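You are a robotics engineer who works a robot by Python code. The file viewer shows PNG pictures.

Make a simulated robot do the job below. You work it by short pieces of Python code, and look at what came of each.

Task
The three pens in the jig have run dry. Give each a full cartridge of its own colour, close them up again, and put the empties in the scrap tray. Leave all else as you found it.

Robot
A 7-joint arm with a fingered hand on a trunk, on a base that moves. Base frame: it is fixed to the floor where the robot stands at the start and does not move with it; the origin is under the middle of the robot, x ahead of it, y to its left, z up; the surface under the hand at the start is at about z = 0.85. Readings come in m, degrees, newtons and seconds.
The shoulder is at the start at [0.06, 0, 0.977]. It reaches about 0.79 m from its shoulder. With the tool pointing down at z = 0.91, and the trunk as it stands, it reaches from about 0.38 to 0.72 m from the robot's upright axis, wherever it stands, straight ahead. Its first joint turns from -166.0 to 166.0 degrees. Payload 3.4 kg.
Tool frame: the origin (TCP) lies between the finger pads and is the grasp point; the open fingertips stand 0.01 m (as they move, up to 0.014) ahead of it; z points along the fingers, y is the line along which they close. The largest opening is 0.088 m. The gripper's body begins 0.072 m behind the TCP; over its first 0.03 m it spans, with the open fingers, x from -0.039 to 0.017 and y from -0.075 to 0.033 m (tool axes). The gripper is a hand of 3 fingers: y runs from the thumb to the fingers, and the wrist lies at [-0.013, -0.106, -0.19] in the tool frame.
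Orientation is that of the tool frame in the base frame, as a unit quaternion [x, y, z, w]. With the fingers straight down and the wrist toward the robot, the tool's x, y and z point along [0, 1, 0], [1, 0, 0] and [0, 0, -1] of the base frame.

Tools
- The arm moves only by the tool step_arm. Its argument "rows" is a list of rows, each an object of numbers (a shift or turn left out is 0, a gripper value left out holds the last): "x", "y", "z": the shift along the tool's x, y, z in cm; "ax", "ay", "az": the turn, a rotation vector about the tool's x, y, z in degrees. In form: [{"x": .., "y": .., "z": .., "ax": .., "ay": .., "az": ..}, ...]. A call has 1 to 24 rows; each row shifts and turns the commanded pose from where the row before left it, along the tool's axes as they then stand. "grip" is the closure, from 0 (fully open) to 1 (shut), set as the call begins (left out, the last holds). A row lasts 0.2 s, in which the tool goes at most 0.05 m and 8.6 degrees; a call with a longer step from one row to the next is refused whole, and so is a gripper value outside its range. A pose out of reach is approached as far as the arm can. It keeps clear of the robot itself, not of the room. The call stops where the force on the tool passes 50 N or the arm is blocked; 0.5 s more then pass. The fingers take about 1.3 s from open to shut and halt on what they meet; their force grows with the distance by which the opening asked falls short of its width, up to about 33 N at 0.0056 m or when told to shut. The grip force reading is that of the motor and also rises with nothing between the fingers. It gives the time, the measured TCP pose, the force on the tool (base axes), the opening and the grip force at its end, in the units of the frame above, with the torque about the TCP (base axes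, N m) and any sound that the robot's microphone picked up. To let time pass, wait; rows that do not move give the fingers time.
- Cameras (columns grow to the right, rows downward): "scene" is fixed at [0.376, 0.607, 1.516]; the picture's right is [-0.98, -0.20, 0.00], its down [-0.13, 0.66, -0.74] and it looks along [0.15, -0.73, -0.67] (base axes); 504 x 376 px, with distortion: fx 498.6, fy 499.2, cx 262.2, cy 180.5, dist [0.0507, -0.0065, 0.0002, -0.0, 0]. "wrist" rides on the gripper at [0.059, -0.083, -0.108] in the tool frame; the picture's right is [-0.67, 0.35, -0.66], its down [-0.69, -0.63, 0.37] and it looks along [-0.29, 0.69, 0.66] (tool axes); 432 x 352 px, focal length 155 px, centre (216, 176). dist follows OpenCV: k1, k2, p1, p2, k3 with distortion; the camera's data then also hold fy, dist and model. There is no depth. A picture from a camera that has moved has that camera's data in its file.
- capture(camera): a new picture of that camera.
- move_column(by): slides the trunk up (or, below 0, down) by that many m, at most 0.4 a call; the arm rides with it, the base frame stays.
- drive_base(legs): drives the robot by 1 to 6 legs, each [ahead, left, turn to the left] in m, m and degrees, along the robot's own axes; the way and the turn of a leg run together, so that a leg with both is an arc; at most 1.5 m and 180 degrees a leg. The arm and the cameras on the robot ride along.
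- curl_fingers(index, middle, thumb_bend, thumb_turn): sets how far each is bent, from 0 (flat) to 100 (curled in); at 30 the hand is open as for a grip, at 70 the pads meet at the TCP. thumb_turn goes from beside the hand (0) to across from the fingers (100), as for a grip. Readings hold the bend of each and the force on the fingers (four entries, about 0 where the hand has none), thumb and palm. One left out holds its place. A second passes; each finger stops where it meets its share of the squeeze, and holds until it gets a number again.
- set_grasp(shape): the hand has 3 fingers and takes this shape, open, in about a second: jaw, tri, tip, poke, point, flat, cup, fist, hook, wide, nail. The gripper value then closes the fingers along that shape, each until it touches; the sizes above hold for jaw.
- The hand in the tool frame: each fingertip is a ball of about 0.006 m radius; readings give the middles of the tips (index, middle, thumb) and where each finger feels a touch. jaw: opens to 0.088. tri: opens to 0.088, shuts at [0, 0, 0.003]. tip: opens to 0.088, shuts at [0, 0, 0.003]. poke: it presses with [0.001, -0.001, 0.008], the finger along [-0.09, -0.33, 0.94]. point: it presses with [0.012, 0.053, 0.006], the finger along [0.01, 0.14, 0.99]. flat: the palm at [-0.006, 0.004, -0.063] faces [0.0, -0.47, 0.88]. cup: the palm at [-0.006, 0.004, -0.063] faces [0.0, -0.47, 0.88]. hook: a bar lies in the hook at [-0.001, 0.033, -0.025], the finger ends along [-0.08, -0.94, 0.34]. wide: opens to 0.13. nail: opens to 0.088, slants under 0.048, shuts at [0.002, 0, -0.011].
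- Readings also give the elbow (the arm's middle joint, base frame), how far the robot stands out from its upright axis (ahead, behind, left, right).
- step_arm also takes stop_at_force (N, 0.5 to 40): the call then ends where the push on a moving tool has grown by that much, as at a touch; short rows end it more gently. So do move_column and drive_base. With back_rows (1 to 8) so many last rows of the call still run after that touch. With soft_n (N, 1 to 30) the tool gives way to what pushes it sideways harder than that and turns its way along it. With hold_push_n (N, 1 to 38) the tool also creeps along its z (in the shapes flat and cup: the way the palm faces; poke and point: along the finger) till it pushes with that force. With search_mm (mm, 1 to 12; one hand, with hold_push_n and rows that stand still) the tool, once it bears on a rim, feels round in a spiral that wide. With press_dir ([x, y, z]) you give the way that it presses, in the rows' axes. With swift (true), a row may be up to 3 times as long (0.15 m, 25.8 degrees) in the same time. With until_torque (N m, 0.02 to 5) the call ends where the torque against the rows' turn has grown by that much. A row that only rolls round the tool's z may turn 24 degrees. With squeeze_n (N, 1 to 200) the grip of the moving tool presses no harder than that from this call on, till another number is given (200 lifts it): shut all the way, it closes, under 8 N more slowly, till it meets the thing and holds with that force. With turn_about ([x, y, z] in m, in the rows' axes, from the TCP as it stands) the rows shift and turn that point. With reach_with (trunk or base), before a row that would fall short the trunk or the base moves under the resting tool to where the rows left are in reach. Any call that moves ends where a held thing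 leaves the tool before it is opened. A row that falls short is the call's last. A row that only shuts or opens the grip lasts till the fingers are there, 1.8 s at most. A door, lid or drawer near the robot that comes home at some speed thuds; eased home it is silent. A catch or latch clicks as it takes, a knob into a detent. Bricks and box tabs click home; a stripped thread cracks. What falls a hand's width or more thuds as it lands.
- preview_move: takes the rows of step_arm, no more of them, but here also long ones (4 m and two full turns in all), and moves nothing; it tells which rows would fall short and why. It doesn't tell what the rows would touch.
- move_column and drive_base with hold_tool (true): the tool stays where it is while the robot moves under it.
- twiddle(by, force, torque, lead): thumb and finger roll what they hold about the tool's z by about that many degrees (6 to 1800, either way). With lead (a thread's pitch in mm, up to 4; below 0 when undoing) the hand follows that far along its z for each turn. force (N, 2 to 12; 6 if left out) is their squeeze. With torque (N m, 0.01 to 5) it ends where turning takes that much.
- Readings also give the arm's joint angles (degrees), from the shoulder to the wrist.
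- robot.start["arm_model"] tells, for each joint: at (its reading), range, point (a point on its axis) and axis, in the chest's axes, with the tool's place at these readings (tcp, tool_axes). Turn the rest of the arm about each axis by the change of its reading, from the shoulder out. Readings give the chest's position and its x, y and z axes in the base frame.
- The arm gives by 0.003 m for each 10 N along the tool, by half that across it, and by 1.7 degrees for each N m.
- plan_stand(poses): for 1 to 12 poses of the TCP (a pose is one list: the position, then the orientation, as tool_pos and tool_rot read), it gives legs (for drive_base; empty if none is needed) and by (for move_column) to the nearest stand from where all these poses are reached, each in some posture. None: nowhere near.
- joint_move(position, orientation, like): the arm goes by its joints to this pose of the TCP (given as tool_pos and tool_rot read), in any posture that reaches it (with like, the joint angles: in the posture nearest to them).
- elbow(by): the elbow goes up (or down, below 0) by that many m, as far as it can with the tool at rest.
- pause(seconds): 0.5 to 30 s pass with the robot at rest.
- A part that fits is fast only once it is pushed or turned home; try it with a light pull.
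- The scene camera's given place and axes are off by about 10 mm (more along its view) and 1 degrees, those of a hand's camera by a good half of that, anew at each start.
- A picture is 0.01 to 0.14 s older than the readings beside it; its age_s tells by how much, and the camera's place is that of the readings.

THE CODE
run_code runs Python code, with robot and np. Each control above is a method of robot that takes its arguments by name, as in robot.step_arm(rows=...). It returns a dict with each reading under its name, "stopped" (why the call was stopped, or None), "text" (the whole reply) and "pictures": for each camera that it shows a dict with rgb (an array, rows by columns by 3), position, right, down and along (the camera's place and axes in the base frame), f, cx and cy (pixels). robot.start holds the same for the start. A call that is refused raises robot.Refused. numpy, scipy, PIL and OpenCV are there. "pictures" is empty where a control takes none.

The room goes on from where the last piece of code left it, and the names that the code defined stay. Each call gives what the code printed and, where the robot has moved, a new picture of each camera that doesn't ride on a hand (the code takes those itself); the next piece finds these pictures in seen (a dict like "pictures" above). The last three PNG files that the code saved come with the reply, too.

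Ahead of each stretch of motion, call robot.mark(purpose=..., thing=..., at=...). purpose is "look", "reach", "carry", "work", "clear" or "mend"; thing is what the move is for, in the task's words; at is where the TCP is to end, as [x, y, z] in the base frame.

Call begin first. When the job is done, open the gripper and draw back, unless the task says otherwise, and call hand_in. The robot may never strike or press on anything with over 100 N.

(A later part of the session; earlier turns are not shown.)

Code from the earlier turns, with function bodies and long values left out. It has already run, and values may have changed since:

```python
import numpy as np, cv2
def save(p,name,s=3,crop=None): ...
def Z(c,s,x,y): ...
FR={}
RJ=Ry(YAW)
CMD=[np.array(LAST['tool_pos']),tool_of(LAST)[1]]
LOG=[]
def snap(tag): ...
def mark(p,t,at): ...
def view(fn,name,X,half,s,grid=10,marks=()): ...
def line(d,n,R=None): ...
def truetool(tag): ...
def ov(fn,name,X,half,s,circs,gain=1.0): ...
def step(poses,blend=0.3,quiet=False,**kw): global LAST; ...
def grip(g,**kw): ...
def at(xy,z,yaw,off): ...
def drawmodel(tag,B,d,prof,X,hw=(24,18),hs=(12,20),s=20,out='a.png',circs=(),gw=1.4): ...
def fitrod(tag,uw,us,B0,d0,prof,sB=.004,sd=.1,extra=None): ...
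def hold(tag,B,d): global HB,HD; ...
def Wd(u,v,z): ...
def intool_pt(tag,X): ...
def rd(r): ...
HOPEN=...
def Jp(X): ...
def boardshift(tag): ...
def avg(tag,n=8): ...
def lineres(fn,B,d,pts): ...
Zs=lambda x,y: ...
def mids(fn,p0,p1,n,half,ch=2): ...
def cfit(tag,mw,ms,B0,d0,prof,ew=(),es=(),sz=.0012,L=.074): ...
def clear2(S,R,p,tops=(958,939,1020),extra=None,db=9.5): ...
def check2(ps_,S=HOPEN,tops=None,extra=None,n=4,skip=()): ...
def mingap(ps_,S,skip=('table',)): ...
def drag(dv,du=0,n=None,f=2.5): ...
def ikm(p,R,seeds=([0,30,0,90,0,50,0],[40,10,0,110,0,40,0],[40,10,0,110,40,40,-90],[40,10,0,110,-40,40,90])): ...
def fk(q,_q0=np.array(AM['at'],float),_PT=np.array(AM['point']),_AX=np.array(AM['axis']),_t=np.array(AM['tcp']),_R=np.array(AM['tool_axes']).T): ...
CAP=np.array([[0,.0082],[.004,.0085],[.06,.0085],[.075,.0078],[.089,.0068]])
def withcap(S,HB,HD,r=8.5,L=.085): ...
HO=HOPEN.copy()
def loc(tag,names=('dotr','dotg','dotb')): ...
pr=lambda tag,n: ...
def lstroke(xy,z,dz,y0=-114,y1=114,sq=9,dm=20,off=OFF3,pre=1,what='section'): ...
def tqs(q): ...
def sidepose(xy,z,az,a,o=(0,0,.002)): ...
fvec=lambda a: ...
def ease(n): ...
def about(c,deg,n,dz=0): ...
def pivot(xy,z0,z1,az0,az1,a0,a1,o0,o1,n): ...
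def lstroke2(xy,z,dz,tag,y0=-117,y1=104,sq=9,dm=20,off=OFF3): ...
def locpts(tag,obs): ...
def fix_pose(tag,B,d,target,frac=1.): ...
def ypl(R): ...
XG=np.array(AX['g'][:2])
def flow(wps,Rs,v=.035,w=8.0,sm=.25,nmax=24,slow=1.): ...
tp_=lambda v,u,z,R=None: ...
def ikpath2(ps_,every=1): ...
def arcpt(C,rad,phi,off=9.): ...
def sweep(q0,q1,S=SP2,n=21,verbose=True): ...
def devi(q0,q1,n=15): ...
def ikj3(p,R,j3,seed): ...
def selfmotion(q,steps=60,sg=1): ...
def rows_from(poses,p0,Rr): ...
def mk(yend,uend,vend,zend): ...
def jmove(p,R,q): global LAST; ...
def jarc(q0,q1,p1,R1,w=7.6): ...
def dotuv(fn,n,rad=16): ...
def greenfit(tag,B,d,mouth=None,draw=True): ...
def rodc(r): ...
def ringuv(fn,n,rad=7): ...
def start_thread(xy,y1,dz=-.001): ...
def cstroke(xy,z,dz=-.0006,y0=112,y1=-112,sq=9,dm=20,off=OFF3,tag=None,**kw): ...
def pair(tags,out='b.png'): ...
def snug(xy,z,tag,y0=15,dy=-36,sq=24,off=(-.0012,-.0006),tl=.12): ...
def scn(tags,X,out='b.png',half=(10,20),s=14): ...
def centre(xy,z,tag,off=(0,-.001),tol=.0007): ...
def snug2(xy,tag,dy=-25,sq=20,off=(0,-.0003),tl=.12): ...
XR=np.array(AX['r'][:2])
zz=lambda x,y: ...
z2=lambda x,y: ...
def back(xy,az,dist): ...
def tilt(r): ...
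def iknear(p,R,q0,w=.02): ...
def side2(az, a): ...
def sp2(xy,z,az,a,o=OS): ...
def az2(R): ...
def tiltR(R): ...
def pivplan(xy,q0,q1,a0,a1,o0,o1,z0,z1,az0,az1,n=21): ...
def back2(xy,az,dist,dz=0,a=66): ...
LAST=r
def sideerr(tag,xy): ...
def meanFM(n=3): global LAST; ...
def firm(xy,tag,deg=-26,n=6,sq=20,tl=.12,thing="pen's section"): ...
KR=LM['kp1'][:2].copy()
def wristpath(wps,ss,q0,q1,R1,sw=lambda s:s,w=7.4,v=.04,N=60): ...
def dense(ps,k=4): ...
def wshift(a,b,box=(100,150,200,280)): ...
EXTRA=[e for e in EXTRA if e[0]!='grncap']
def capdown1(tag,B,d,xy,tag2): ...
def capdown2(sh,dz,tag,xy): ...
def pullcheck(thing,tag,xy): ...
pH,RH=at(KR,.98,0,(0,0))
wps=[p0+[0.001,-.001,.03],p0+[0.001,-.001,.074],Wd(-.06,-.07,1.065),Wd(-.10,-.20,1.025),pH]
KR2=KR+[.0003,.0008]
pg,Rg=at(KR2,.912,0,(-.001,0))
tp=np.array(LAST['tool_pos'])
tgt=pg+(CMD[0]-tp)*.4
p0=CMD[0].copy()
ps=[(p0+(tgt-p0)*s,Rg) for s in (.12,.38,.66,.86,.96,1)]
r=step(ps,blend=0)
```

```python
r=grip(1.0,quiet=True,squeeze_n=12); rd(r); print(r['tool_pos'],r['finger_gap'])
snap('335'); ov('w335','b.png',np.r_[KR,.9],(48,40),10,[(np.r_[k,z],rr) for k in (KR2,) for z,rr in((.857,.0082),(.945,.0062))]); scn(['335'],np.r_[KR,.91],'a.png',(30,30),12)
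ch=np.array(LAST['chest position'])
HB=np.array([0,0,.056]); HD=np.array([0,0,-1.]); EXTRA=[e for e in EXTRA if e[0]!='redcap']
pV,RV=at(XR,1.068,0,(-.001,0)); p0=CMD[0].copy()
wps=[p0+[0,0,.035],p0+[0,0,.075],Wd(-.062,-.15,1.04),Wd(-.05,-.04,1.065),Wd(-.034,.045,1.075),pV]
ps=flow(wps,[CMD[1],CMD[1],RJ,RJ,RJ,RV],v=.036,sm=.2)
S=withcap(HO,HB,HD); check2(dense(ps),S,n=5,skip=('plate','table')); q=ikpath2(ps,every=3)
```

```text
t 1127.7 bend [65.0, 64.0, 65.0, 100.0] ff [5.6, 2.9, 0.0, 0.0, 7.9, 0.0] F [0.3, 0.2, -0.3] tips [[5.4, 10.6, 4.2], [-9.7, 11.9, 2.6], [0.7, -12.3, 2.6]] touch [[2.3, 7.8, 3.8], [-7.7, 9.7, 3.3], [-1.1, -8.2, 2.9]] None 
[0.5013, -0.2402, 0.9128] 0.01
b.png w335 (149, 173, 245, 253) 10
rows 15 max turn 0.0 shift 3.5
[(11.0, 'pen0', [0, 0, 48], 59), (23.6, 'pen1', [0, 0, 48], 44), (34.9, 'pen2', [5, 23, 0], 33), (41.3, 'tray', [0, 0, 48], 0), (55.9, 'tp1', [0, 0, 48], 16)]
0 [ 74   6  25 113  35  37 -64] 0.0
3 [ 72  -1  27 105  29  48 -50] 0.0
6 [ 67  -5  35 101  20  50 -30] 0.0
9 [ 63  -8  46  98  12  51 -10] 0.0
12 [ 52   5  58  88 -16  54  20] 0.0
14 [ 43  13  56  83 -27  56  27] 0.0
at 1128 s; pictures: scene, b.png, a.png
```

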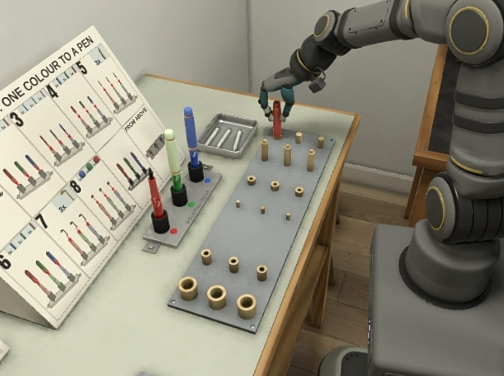

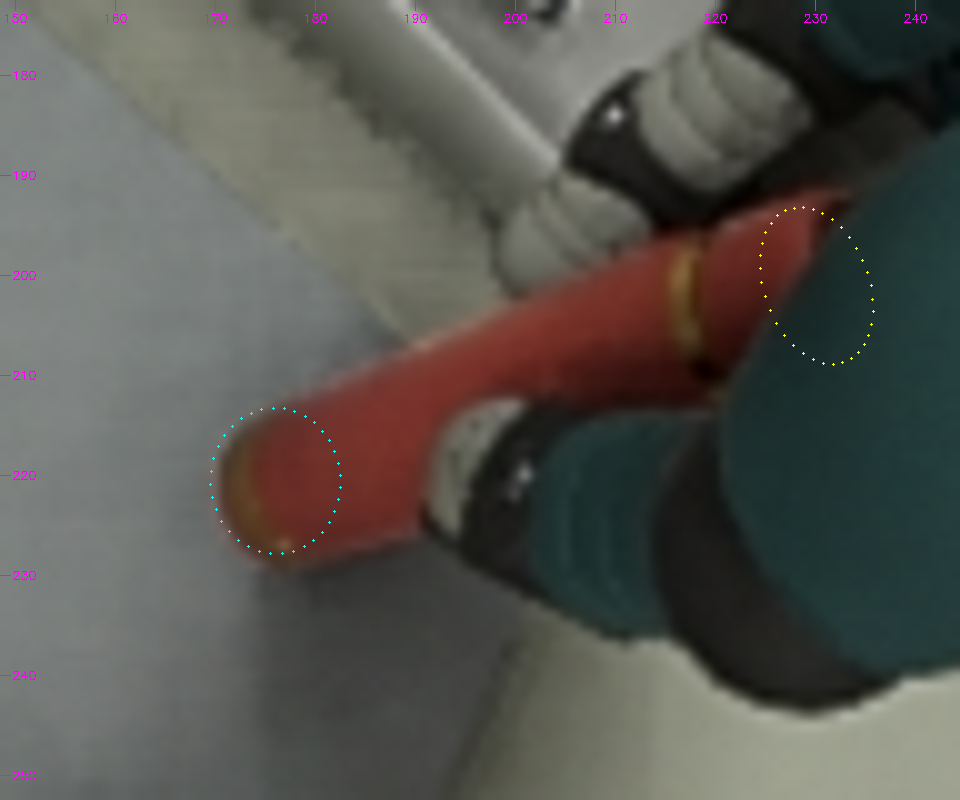

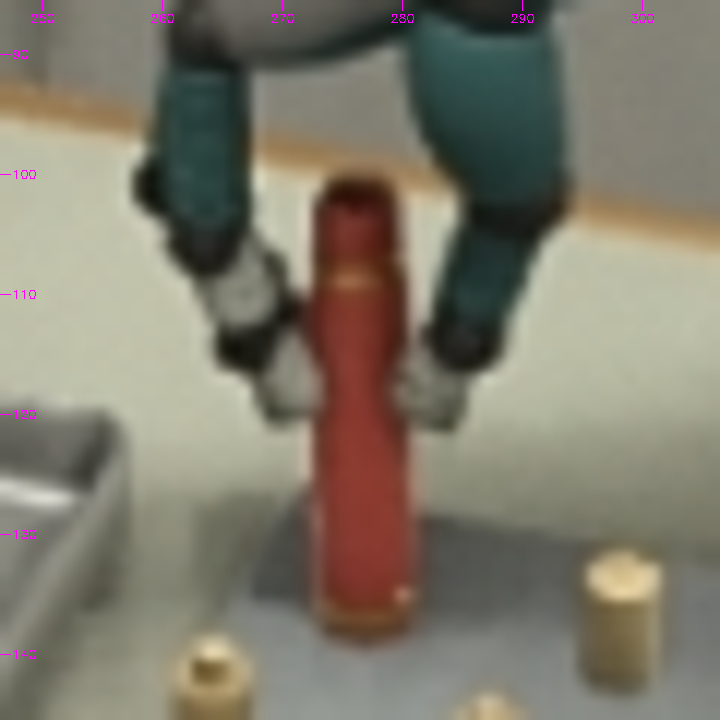

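```python
mark('carry','red cap',np.r_[XR,.986])
ps2=[(p0+[0,0,.004],CMD[1]),(p0+[0,0,.014],CMD[1]),(p0+[0,0,.034],CMD[1])]+ps[2:]
r=step(ps2); rd(r); print(r['joint angles'],r['elbow'])
snap('336'); avg('336',4); loc('336')
tp,tR=truetool('336'); B0=tp+tR@np.array([-.004,-.001,.056]); d0=tR@np.array([0.03,.02,-1.]); d0/=np.linalg.norm(d0)
drawmodel('336',B0,d0,CAP,B0+d0*.035,hw=(42,26),hs=(14,36),s=12,out='a.png',circs=[(np.r_[XR,.9765],.0057)],gw=1.2)
```

```text
t 1131.5 pos [0.6622 0.0547 1.069 ] cmd [0.6597 0.0557 1.0683] rot [ 0.6  0.9 -0.2] F [0.1, 0.4, -1.0] M [0.01, 0.0, -0.02] gap 0.0099 gf 11.8 ff [6.8, 6.1, 0.1, 0.0, 10.1, 0.0] stopped None {}
t 1131.5 bend [68.0, 64.0, 66.0, 100.0] ff [6.8, 6.1, 0.1, 0.0, 10.1, 0.0] F [0.1, 0.4, -1.0] tips [[5.0, 8.8, 2.8], [-8.3, 12.9, 3.5], [-0.7, -10.4, 2.2]] touch [[2.0, 6.8, 2.4], [-8.3, 9.7, 3.7], [-1.8, -6.9, 1.6]] None 
[42.8, 16.0, 58.3, 79.9, -29.3, 58.7, 28.1] [0.2576, -0.0067, 1.2197]
['dotr', 'dotg', 'dotb'] 336 d [-0.9 -1.1  0.2 -0.5  0.4  0.1] cost 1.2 [0.6613 0.0536 1.0692]
c1.png w336 (153, 190, 237, 242) 12
c2.png s336 (129, 104, 157, 176) 12
at 1131 s; pictures: scene, a.png
```

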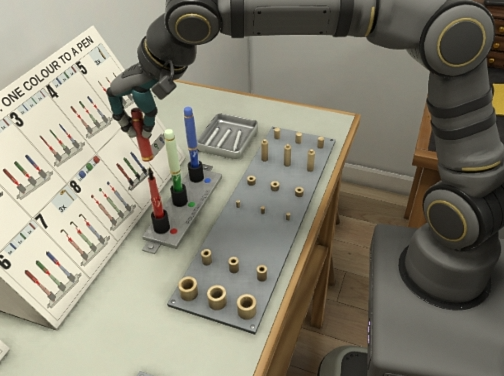

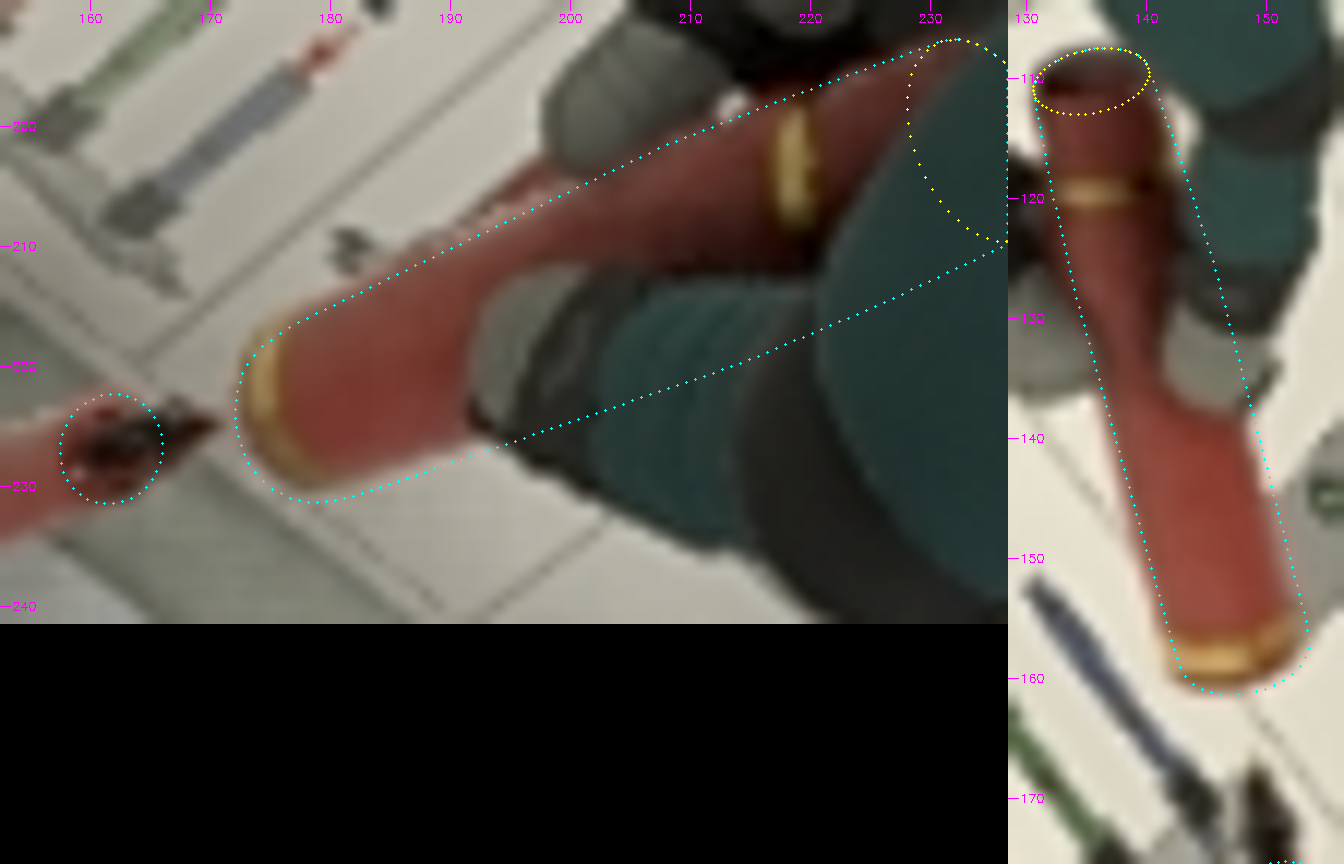

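```python
cw=(153,190); cs=(129,104)
uw=[Z(cw,12,x,y) for x,y in((290,312),(360,280),(430,246),(590,172),(700,128),(790,93),(900,48),(238,385),(245,345),(255,455),(300,487),(380,470),(470,438))]
us=[Z(cs,12,x-1008,y) for x,y in((1100,400),(1127,520),(1152,610),(1166,665),(1248,425),(1270,510),(1292,585),(1304,635),(1235,690),(1090,48),(1033,90),(1042,145),(1150,72))]
B,d=fitrod('336',uw,us,B0,d0,CAP); hold('336',B,d); print('mouth - pen',np.round((B[:2]-XR)*1000,1))
drawmodel('336',B,d,CAP,B0+d0*.035,hw=(42,26),hs=(14,36),s=12,out='a.png',circs=[(np.r_[XR,.9765],.0057)],gw=1.2)
```

```text
B [0.6598 0.0513 1.014 ] lean deg [1.5 0.7] res [-0.  -0.1 -0.  -0.  -0.3 -0.2  0.3 -0.2  0.4 -0.1  0.1 -0.2 -0.4 -0.1  0.2  0.1  0.2 -0.1  0.1  0.4  0.6 -0.3 -0.1  0.   0.  -0. ] sd [0.3  0.36 0.66 0.35 0.43]
in tool: foot [-2.9 -0.1 55.2] axis [ 0.023  0.006 -1.   ]
mouth - pen [ 1.3 -3.8]
c1.png w336 (153, 190, 237, 242) 12
c2.png s336 (129, 104, 157, 176) 12
at 1131 s; pictures: a.png
```

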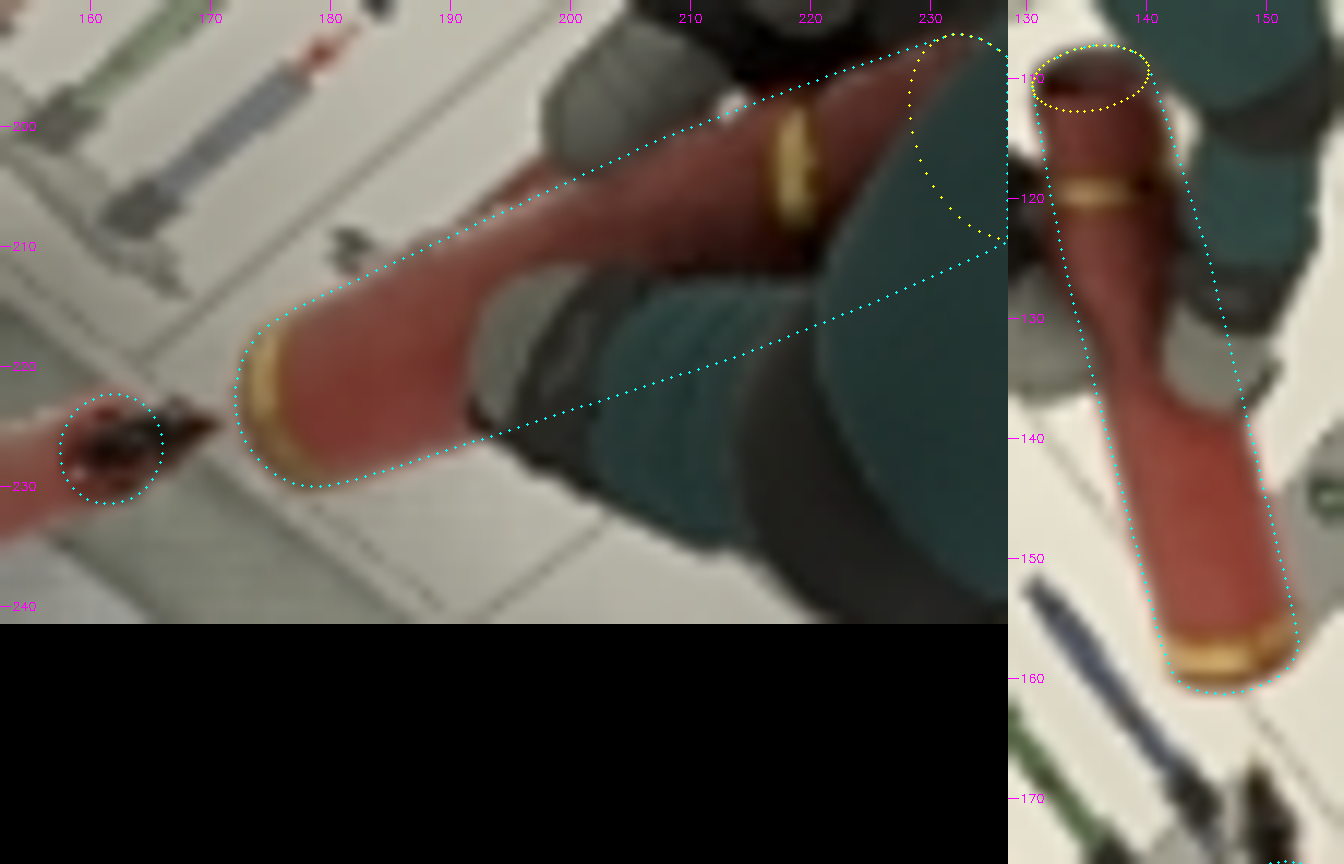

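```python
B0,d0=capdown1('336',B,d,XR,'337')
```

```text
t 1133.3 pos [0.6588 0.0579 1.0386] cmd [0.6579 0.0576 1.0374] rot [ 1.  -0.7 -0.3] F [0.4, -0.2, 0.2] M [-0.01, 0.0, 0.01] gap 0.0095 gf 11.3 ff [6.1, 6.1, 0.0, 0.1, 10.1, 0.0] stopped None {}
t 1133.3 bend [68.0, 64.0, 66.0, 100.0] ff [6.1, 6.1, 0.0, 0.1, 10.1, 0.0] F [0.4, -0.2, 0.2] tips [[5.0, 8.7, 3.3], [-8.3, 12.9, 3.5], [-0.7, -10.4, 2.2]] touch [[1.1, 6.7, 3.8], [-7.7, 9.4, 3.5], [-1.1, -7.2, 2.2]] None 
['dotr', 'dotg', 'dotb'] 337 d [ 0.2 -0.5  0.4 -0.3 -0.1 -0.1] cost 0.4 [0.659  0.0574 1.039 ]
[0.6 0.4] 0.9836869049346382 [-0.0956  0.2654]
c1.png w337 (148, 191, 232, 243) 12
c2.png s337 (134, 124, 160, 200) 12
at 1133 s; pictures: scene, a.png
```

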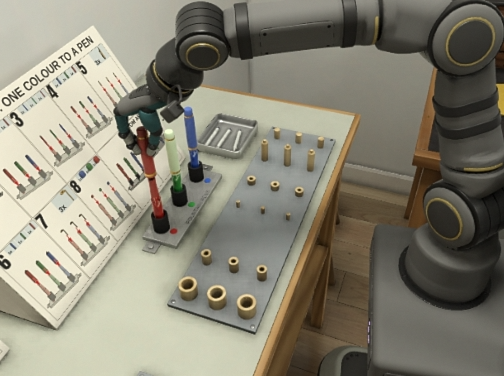

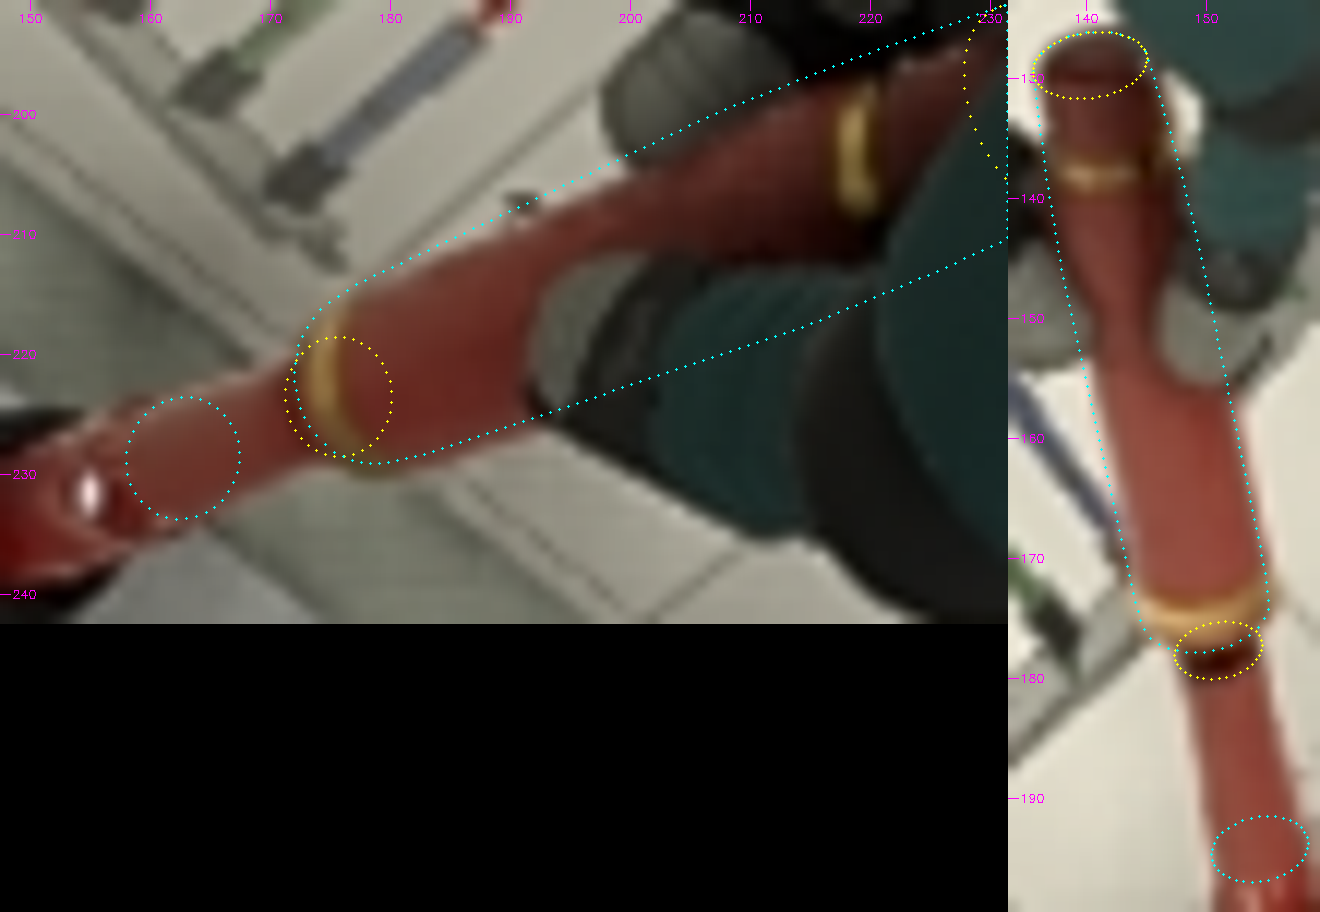

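```python
r=capdown2([.0003,0],.0561,'338',XR)
```

```text
t 1137.1 pos [0.659  0.0587 0.9883] cmd [0.6582 0.0576 0.9883] rot [ 1.1 -0.6 -0.1] F [0.5, 1.8, -1.8] M [0.0, -0.03, 0.01] gap 0.0089 gf 11.8 ff [7.7, 6.8, 0.0, 0.0, 10.3, 0.1] stopped stopped in row 15: the force on the tool changed by as much as was asked; the commanded pose now lies on the row's line, as far along as the tool got {'heard': 'snap'}
t 1137.1 bend [68.0, 65.0, 66.0, 100.0] ff [7.7, 6.8, 0.0, 0.0, 10.3, 0.1] F [0.5, 1.8, -1.8] tips [[5.0, 8.7, 3.3], [-10.1, 12.5, 3.5], [-0.7, -10.4, 2.2]] touch [[2.9, 6.7, 3.3], [-9.3, 8.8, 2.8], [-1.0, -7.7, 1.8]] stopped in row 15: the force on the tool changed by as much as was asked; the commanded pose now lies on the row's line, as far along as the tool got snap
['dotr', 'dotg', 'dotb'] 338 d [ 0.1 -0.4  0.2 -0.2 -0.  -0. ] cost 0.2 [0.6591 0.0583 0.9885]
b.png w338 (142, 189, 232, 249) 10
at 1137 s; pictures: scene, a.png, b.png
```

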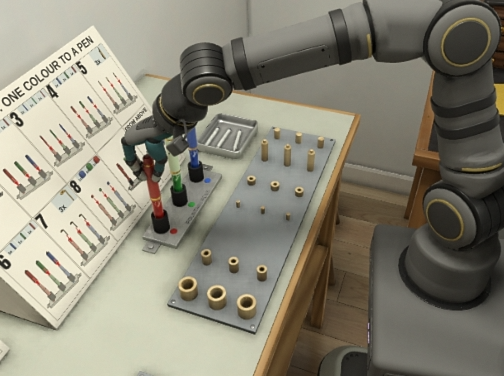

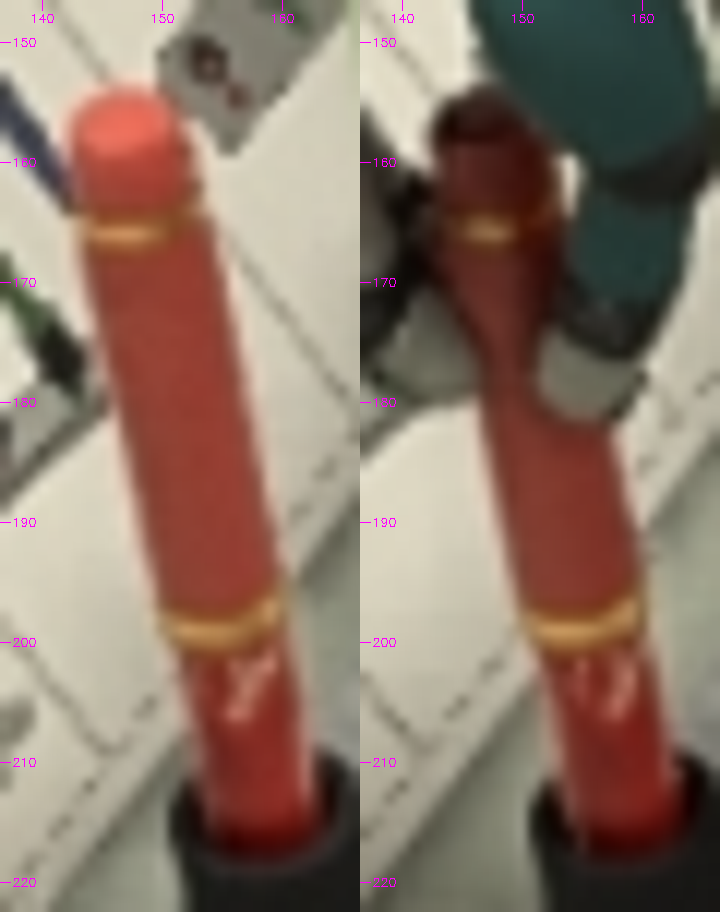

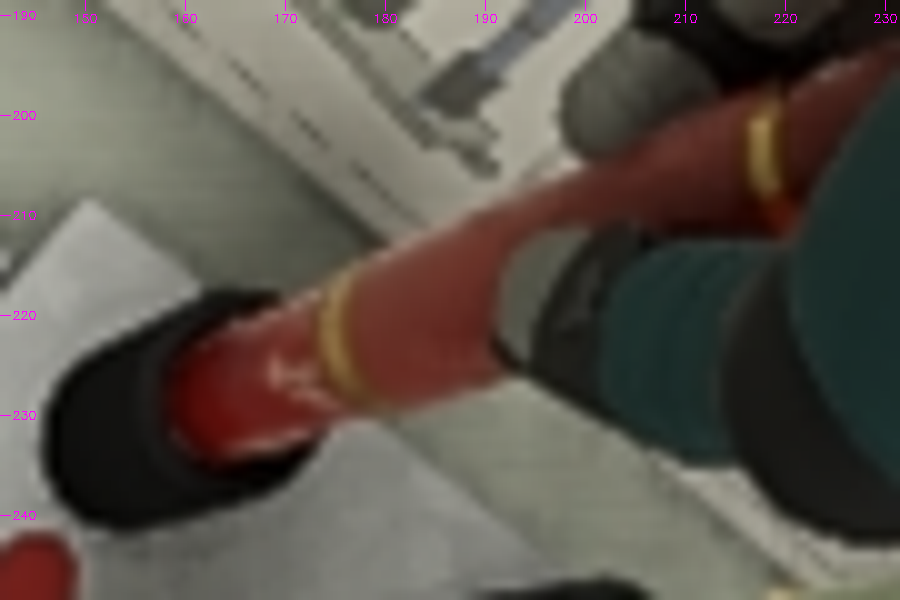

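```python
TOPS=[1021,1021,1021]; p0=CMD[0].copy(); pE=np.array([.56,.04,1.10])
mark('clear','red cap',pE)
r=grip(.60,quiet=True); rd(r); print(r['tool_pos'],r['finger_gap'])
ps=flow([p0+[0,0,.03],p0+[0,0,.078],pE],[CMD[1],CMD[1],RJ],v=.035,sm=.2)
check2(dense(ps)[10:],HO,n=3)
k=next(i for i,(p,_) in enumerate(ps) if p[2]>1.05)
print(k,len(ps),np.round([Jp(p) for p,_ in ps]).astype(int).tolist()); check2(dense(ps)[4*(k+1):],HOPEN,n=3)
r=step(ps[:k+1],blend=0,quiet=True); r=step(ps[k+1:],grip=0.0); print(r['joint angles'])
snap('339'); avg('339',6); boardshift('339')
save(FR['s339']['p'],'a.png',2); save(FR['w339']['p'],'b.png',2); save(robot.start['pictures']['scene'],'c.png',2)
```

```text
t 1138.5 bend [54.0, 54.0, 55.0, 100.0] ff [0.0, 0.1, 0.0, 0.0, 0.0, 0.1] F [0.4, 1.3, -0.7] tips [[5.3, 24.1, 3.3], [-9.2, 24.3, 2.7], [-0.2, -24.0, 2.2]] touch [] None 
[0.6577, 0.057, 0.9873] 0.0346
rows 8 max turn 0.5 shift 3.1
[(16.9, 'pen0', [-9, 19, 2], 0), (53.7, 'pen1', [-9, 19, 2], 0), (109.2, 'board', [-9, 30, -6], 0)]
2 8 [[0, 72, 998], [0, 72, 1020], [-1, 72, 1051], [-20, 65, 1073], [-48, 55, 1083], [-72, 47, 1092], [-88, 41, 1098], [-94, 39, 1100]]
[(27.7, 'pen0', [-9, 4, 2], 0), (55.7, 'pen1', [-9, 4, 2], 0), (120.3, 'pen2', [-9, 4, 2], 0)]
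t 1141.9 pos [0.5622 0.0405 1.0995] cmd [0.5607 0.0401 1.0998] rot [ 0.7  0.8 -0.3] F [-0.6, 0.4, 0.2] M [-0.01, 0.0, 0.01] gap 0.0809 gf 0.1 ff [0.1, 0.0, 0.0, 0.1, 0.1, 0.1] stopped None {}
[55.8, -18.4, 45.1, 97.8, 14.4, 59.2, -1.6]
board px [-4.7 -0.4] [-3.9 -0.2]
at 1145 s; pictures: scene, a.png, b.png, c.png
```

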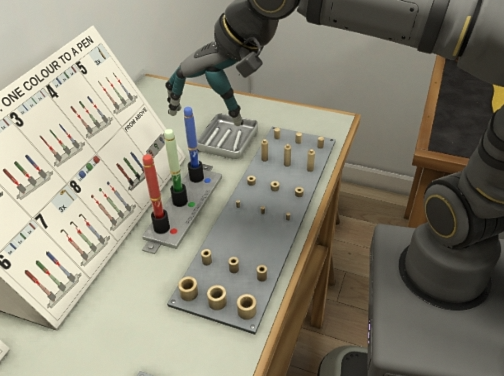

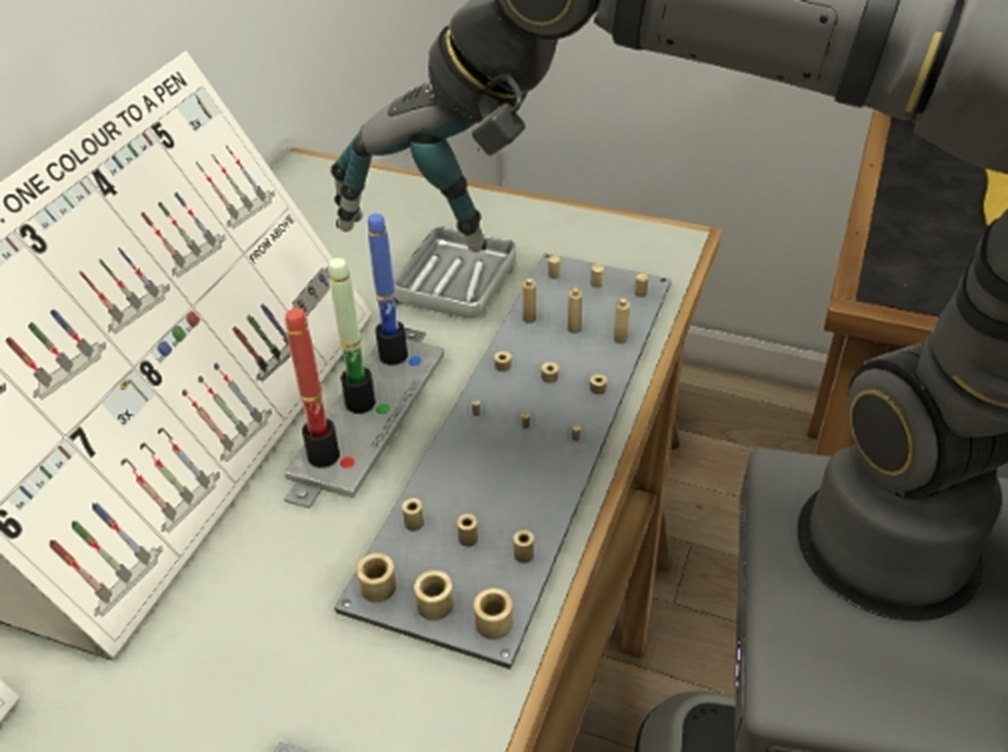

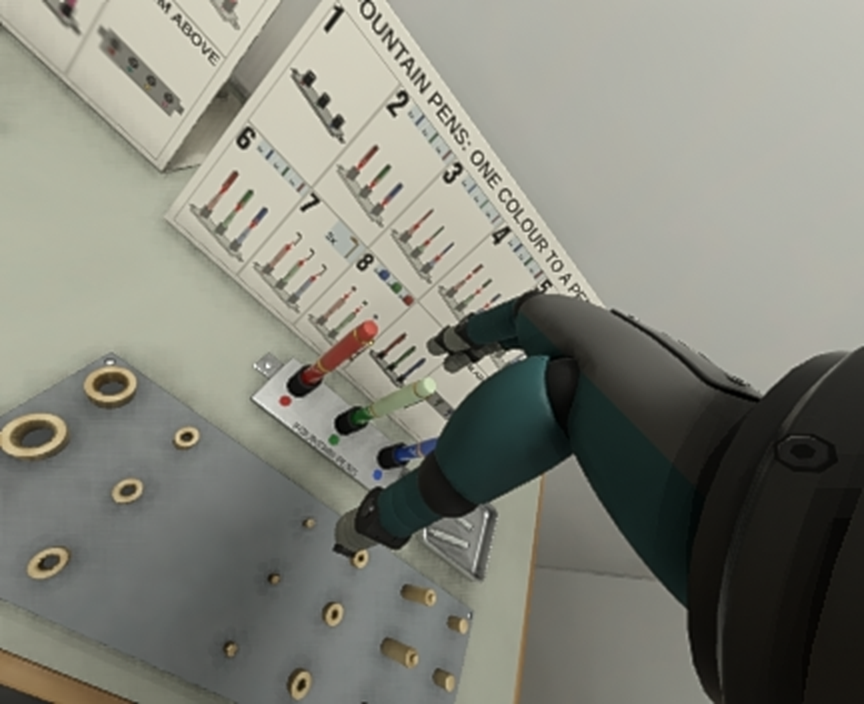

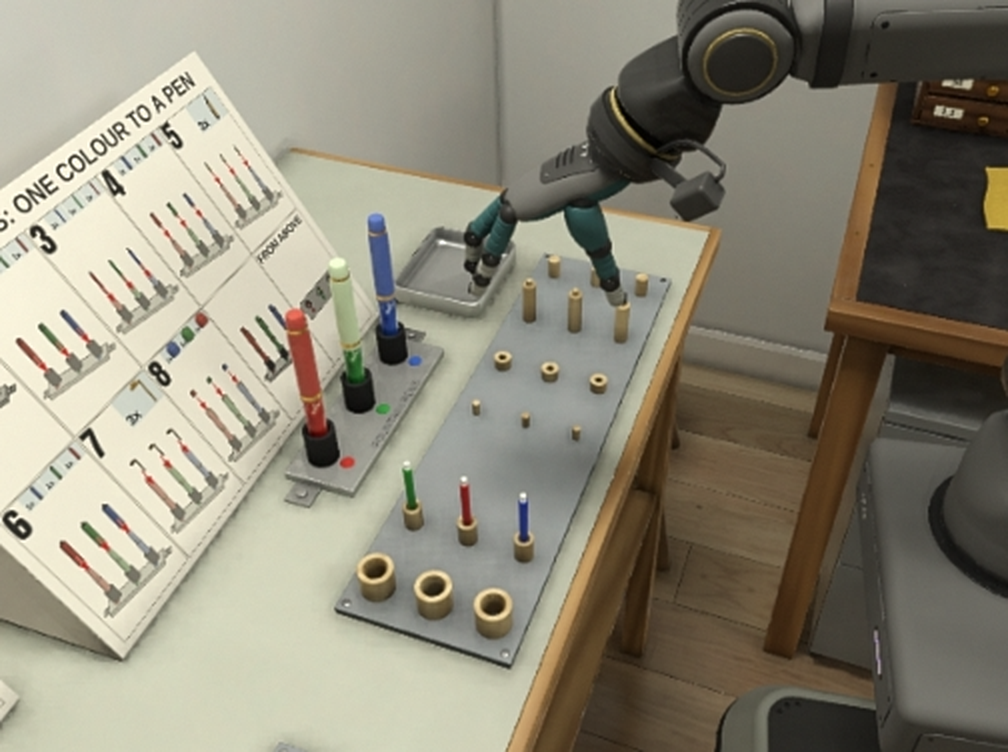

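```python
scn(['start','339'],np.r_[XG,.94],'a.png',(36,68),7)
view('s339','b.png',Wd(-.01,-.207,.86),(36,28),12)
print([(r_['clock'],r_['heard']) for r_ in LOG if r_.get('heard')])
print('max force',max((round(float(np.linalg.norm(r_['wrist_force'])),1),r_['clock']) for r_ in LOG))
```

```text
b.png s339 (191, 109, 263, 165) 12
[(7.7, 'pop'), (50.5, 'pop'), (98.2, 'pop'), (161.6, 'snap'), (334.8, 'thud, thud'), (578.3, 'pop'), (1099.8, 'snap'), (1118.6, 'snap'), (1137.1, 'snap')]
max force (23.8, 89.8)
at 1145 s; pictures: a.png, b.png
```

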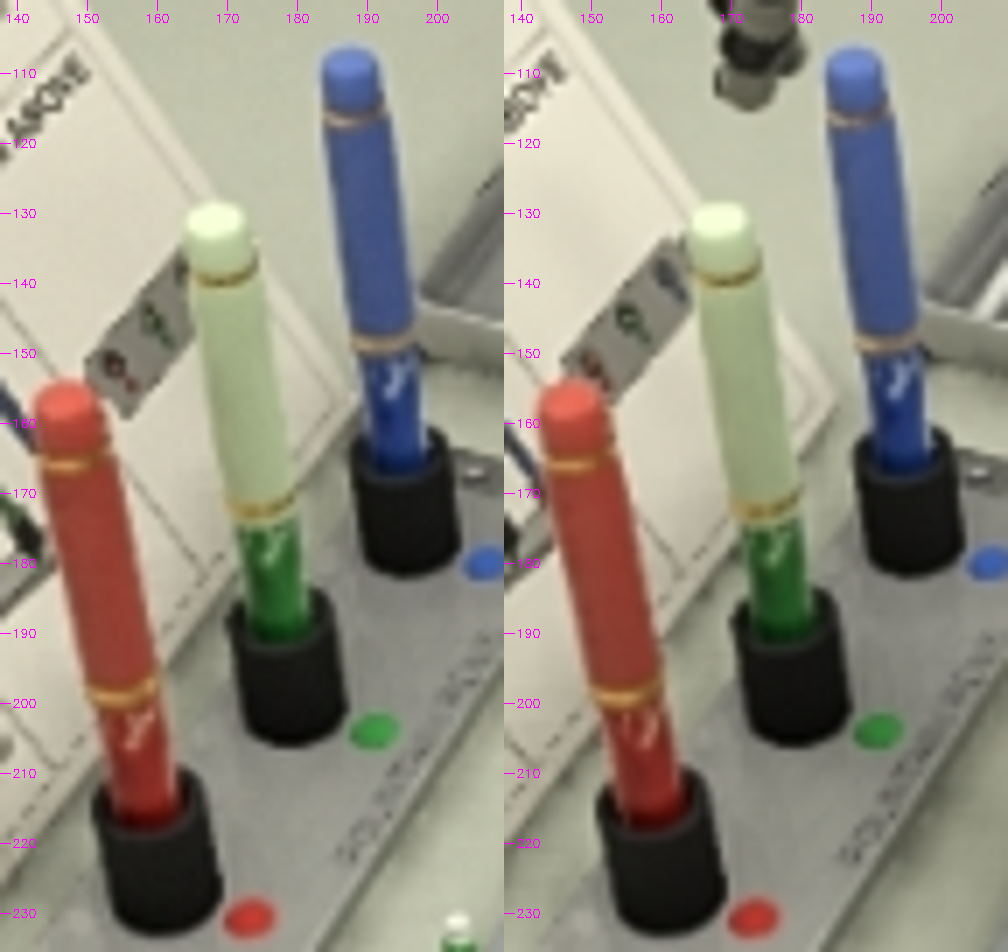

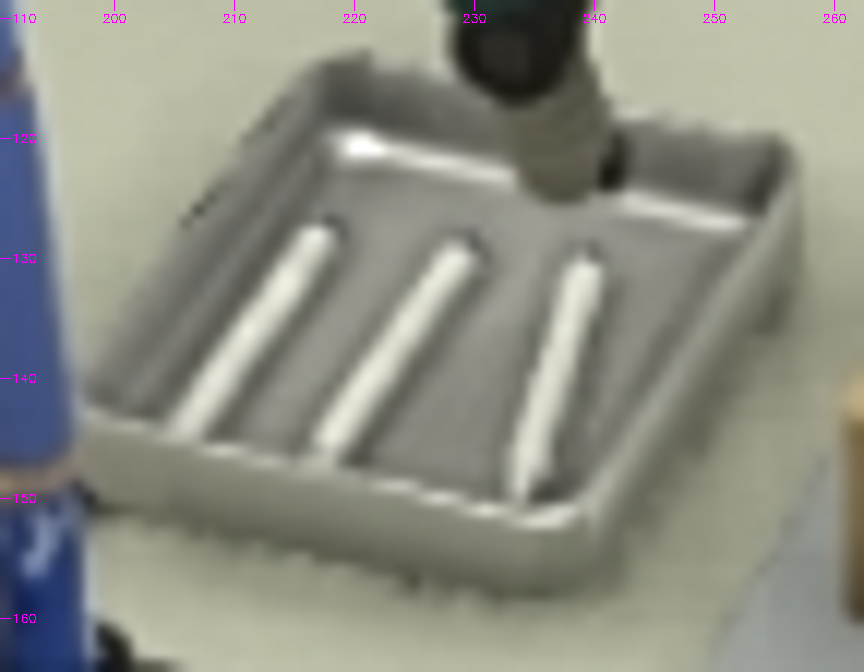

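Request:
hand_in()

```text
Handed in.
```

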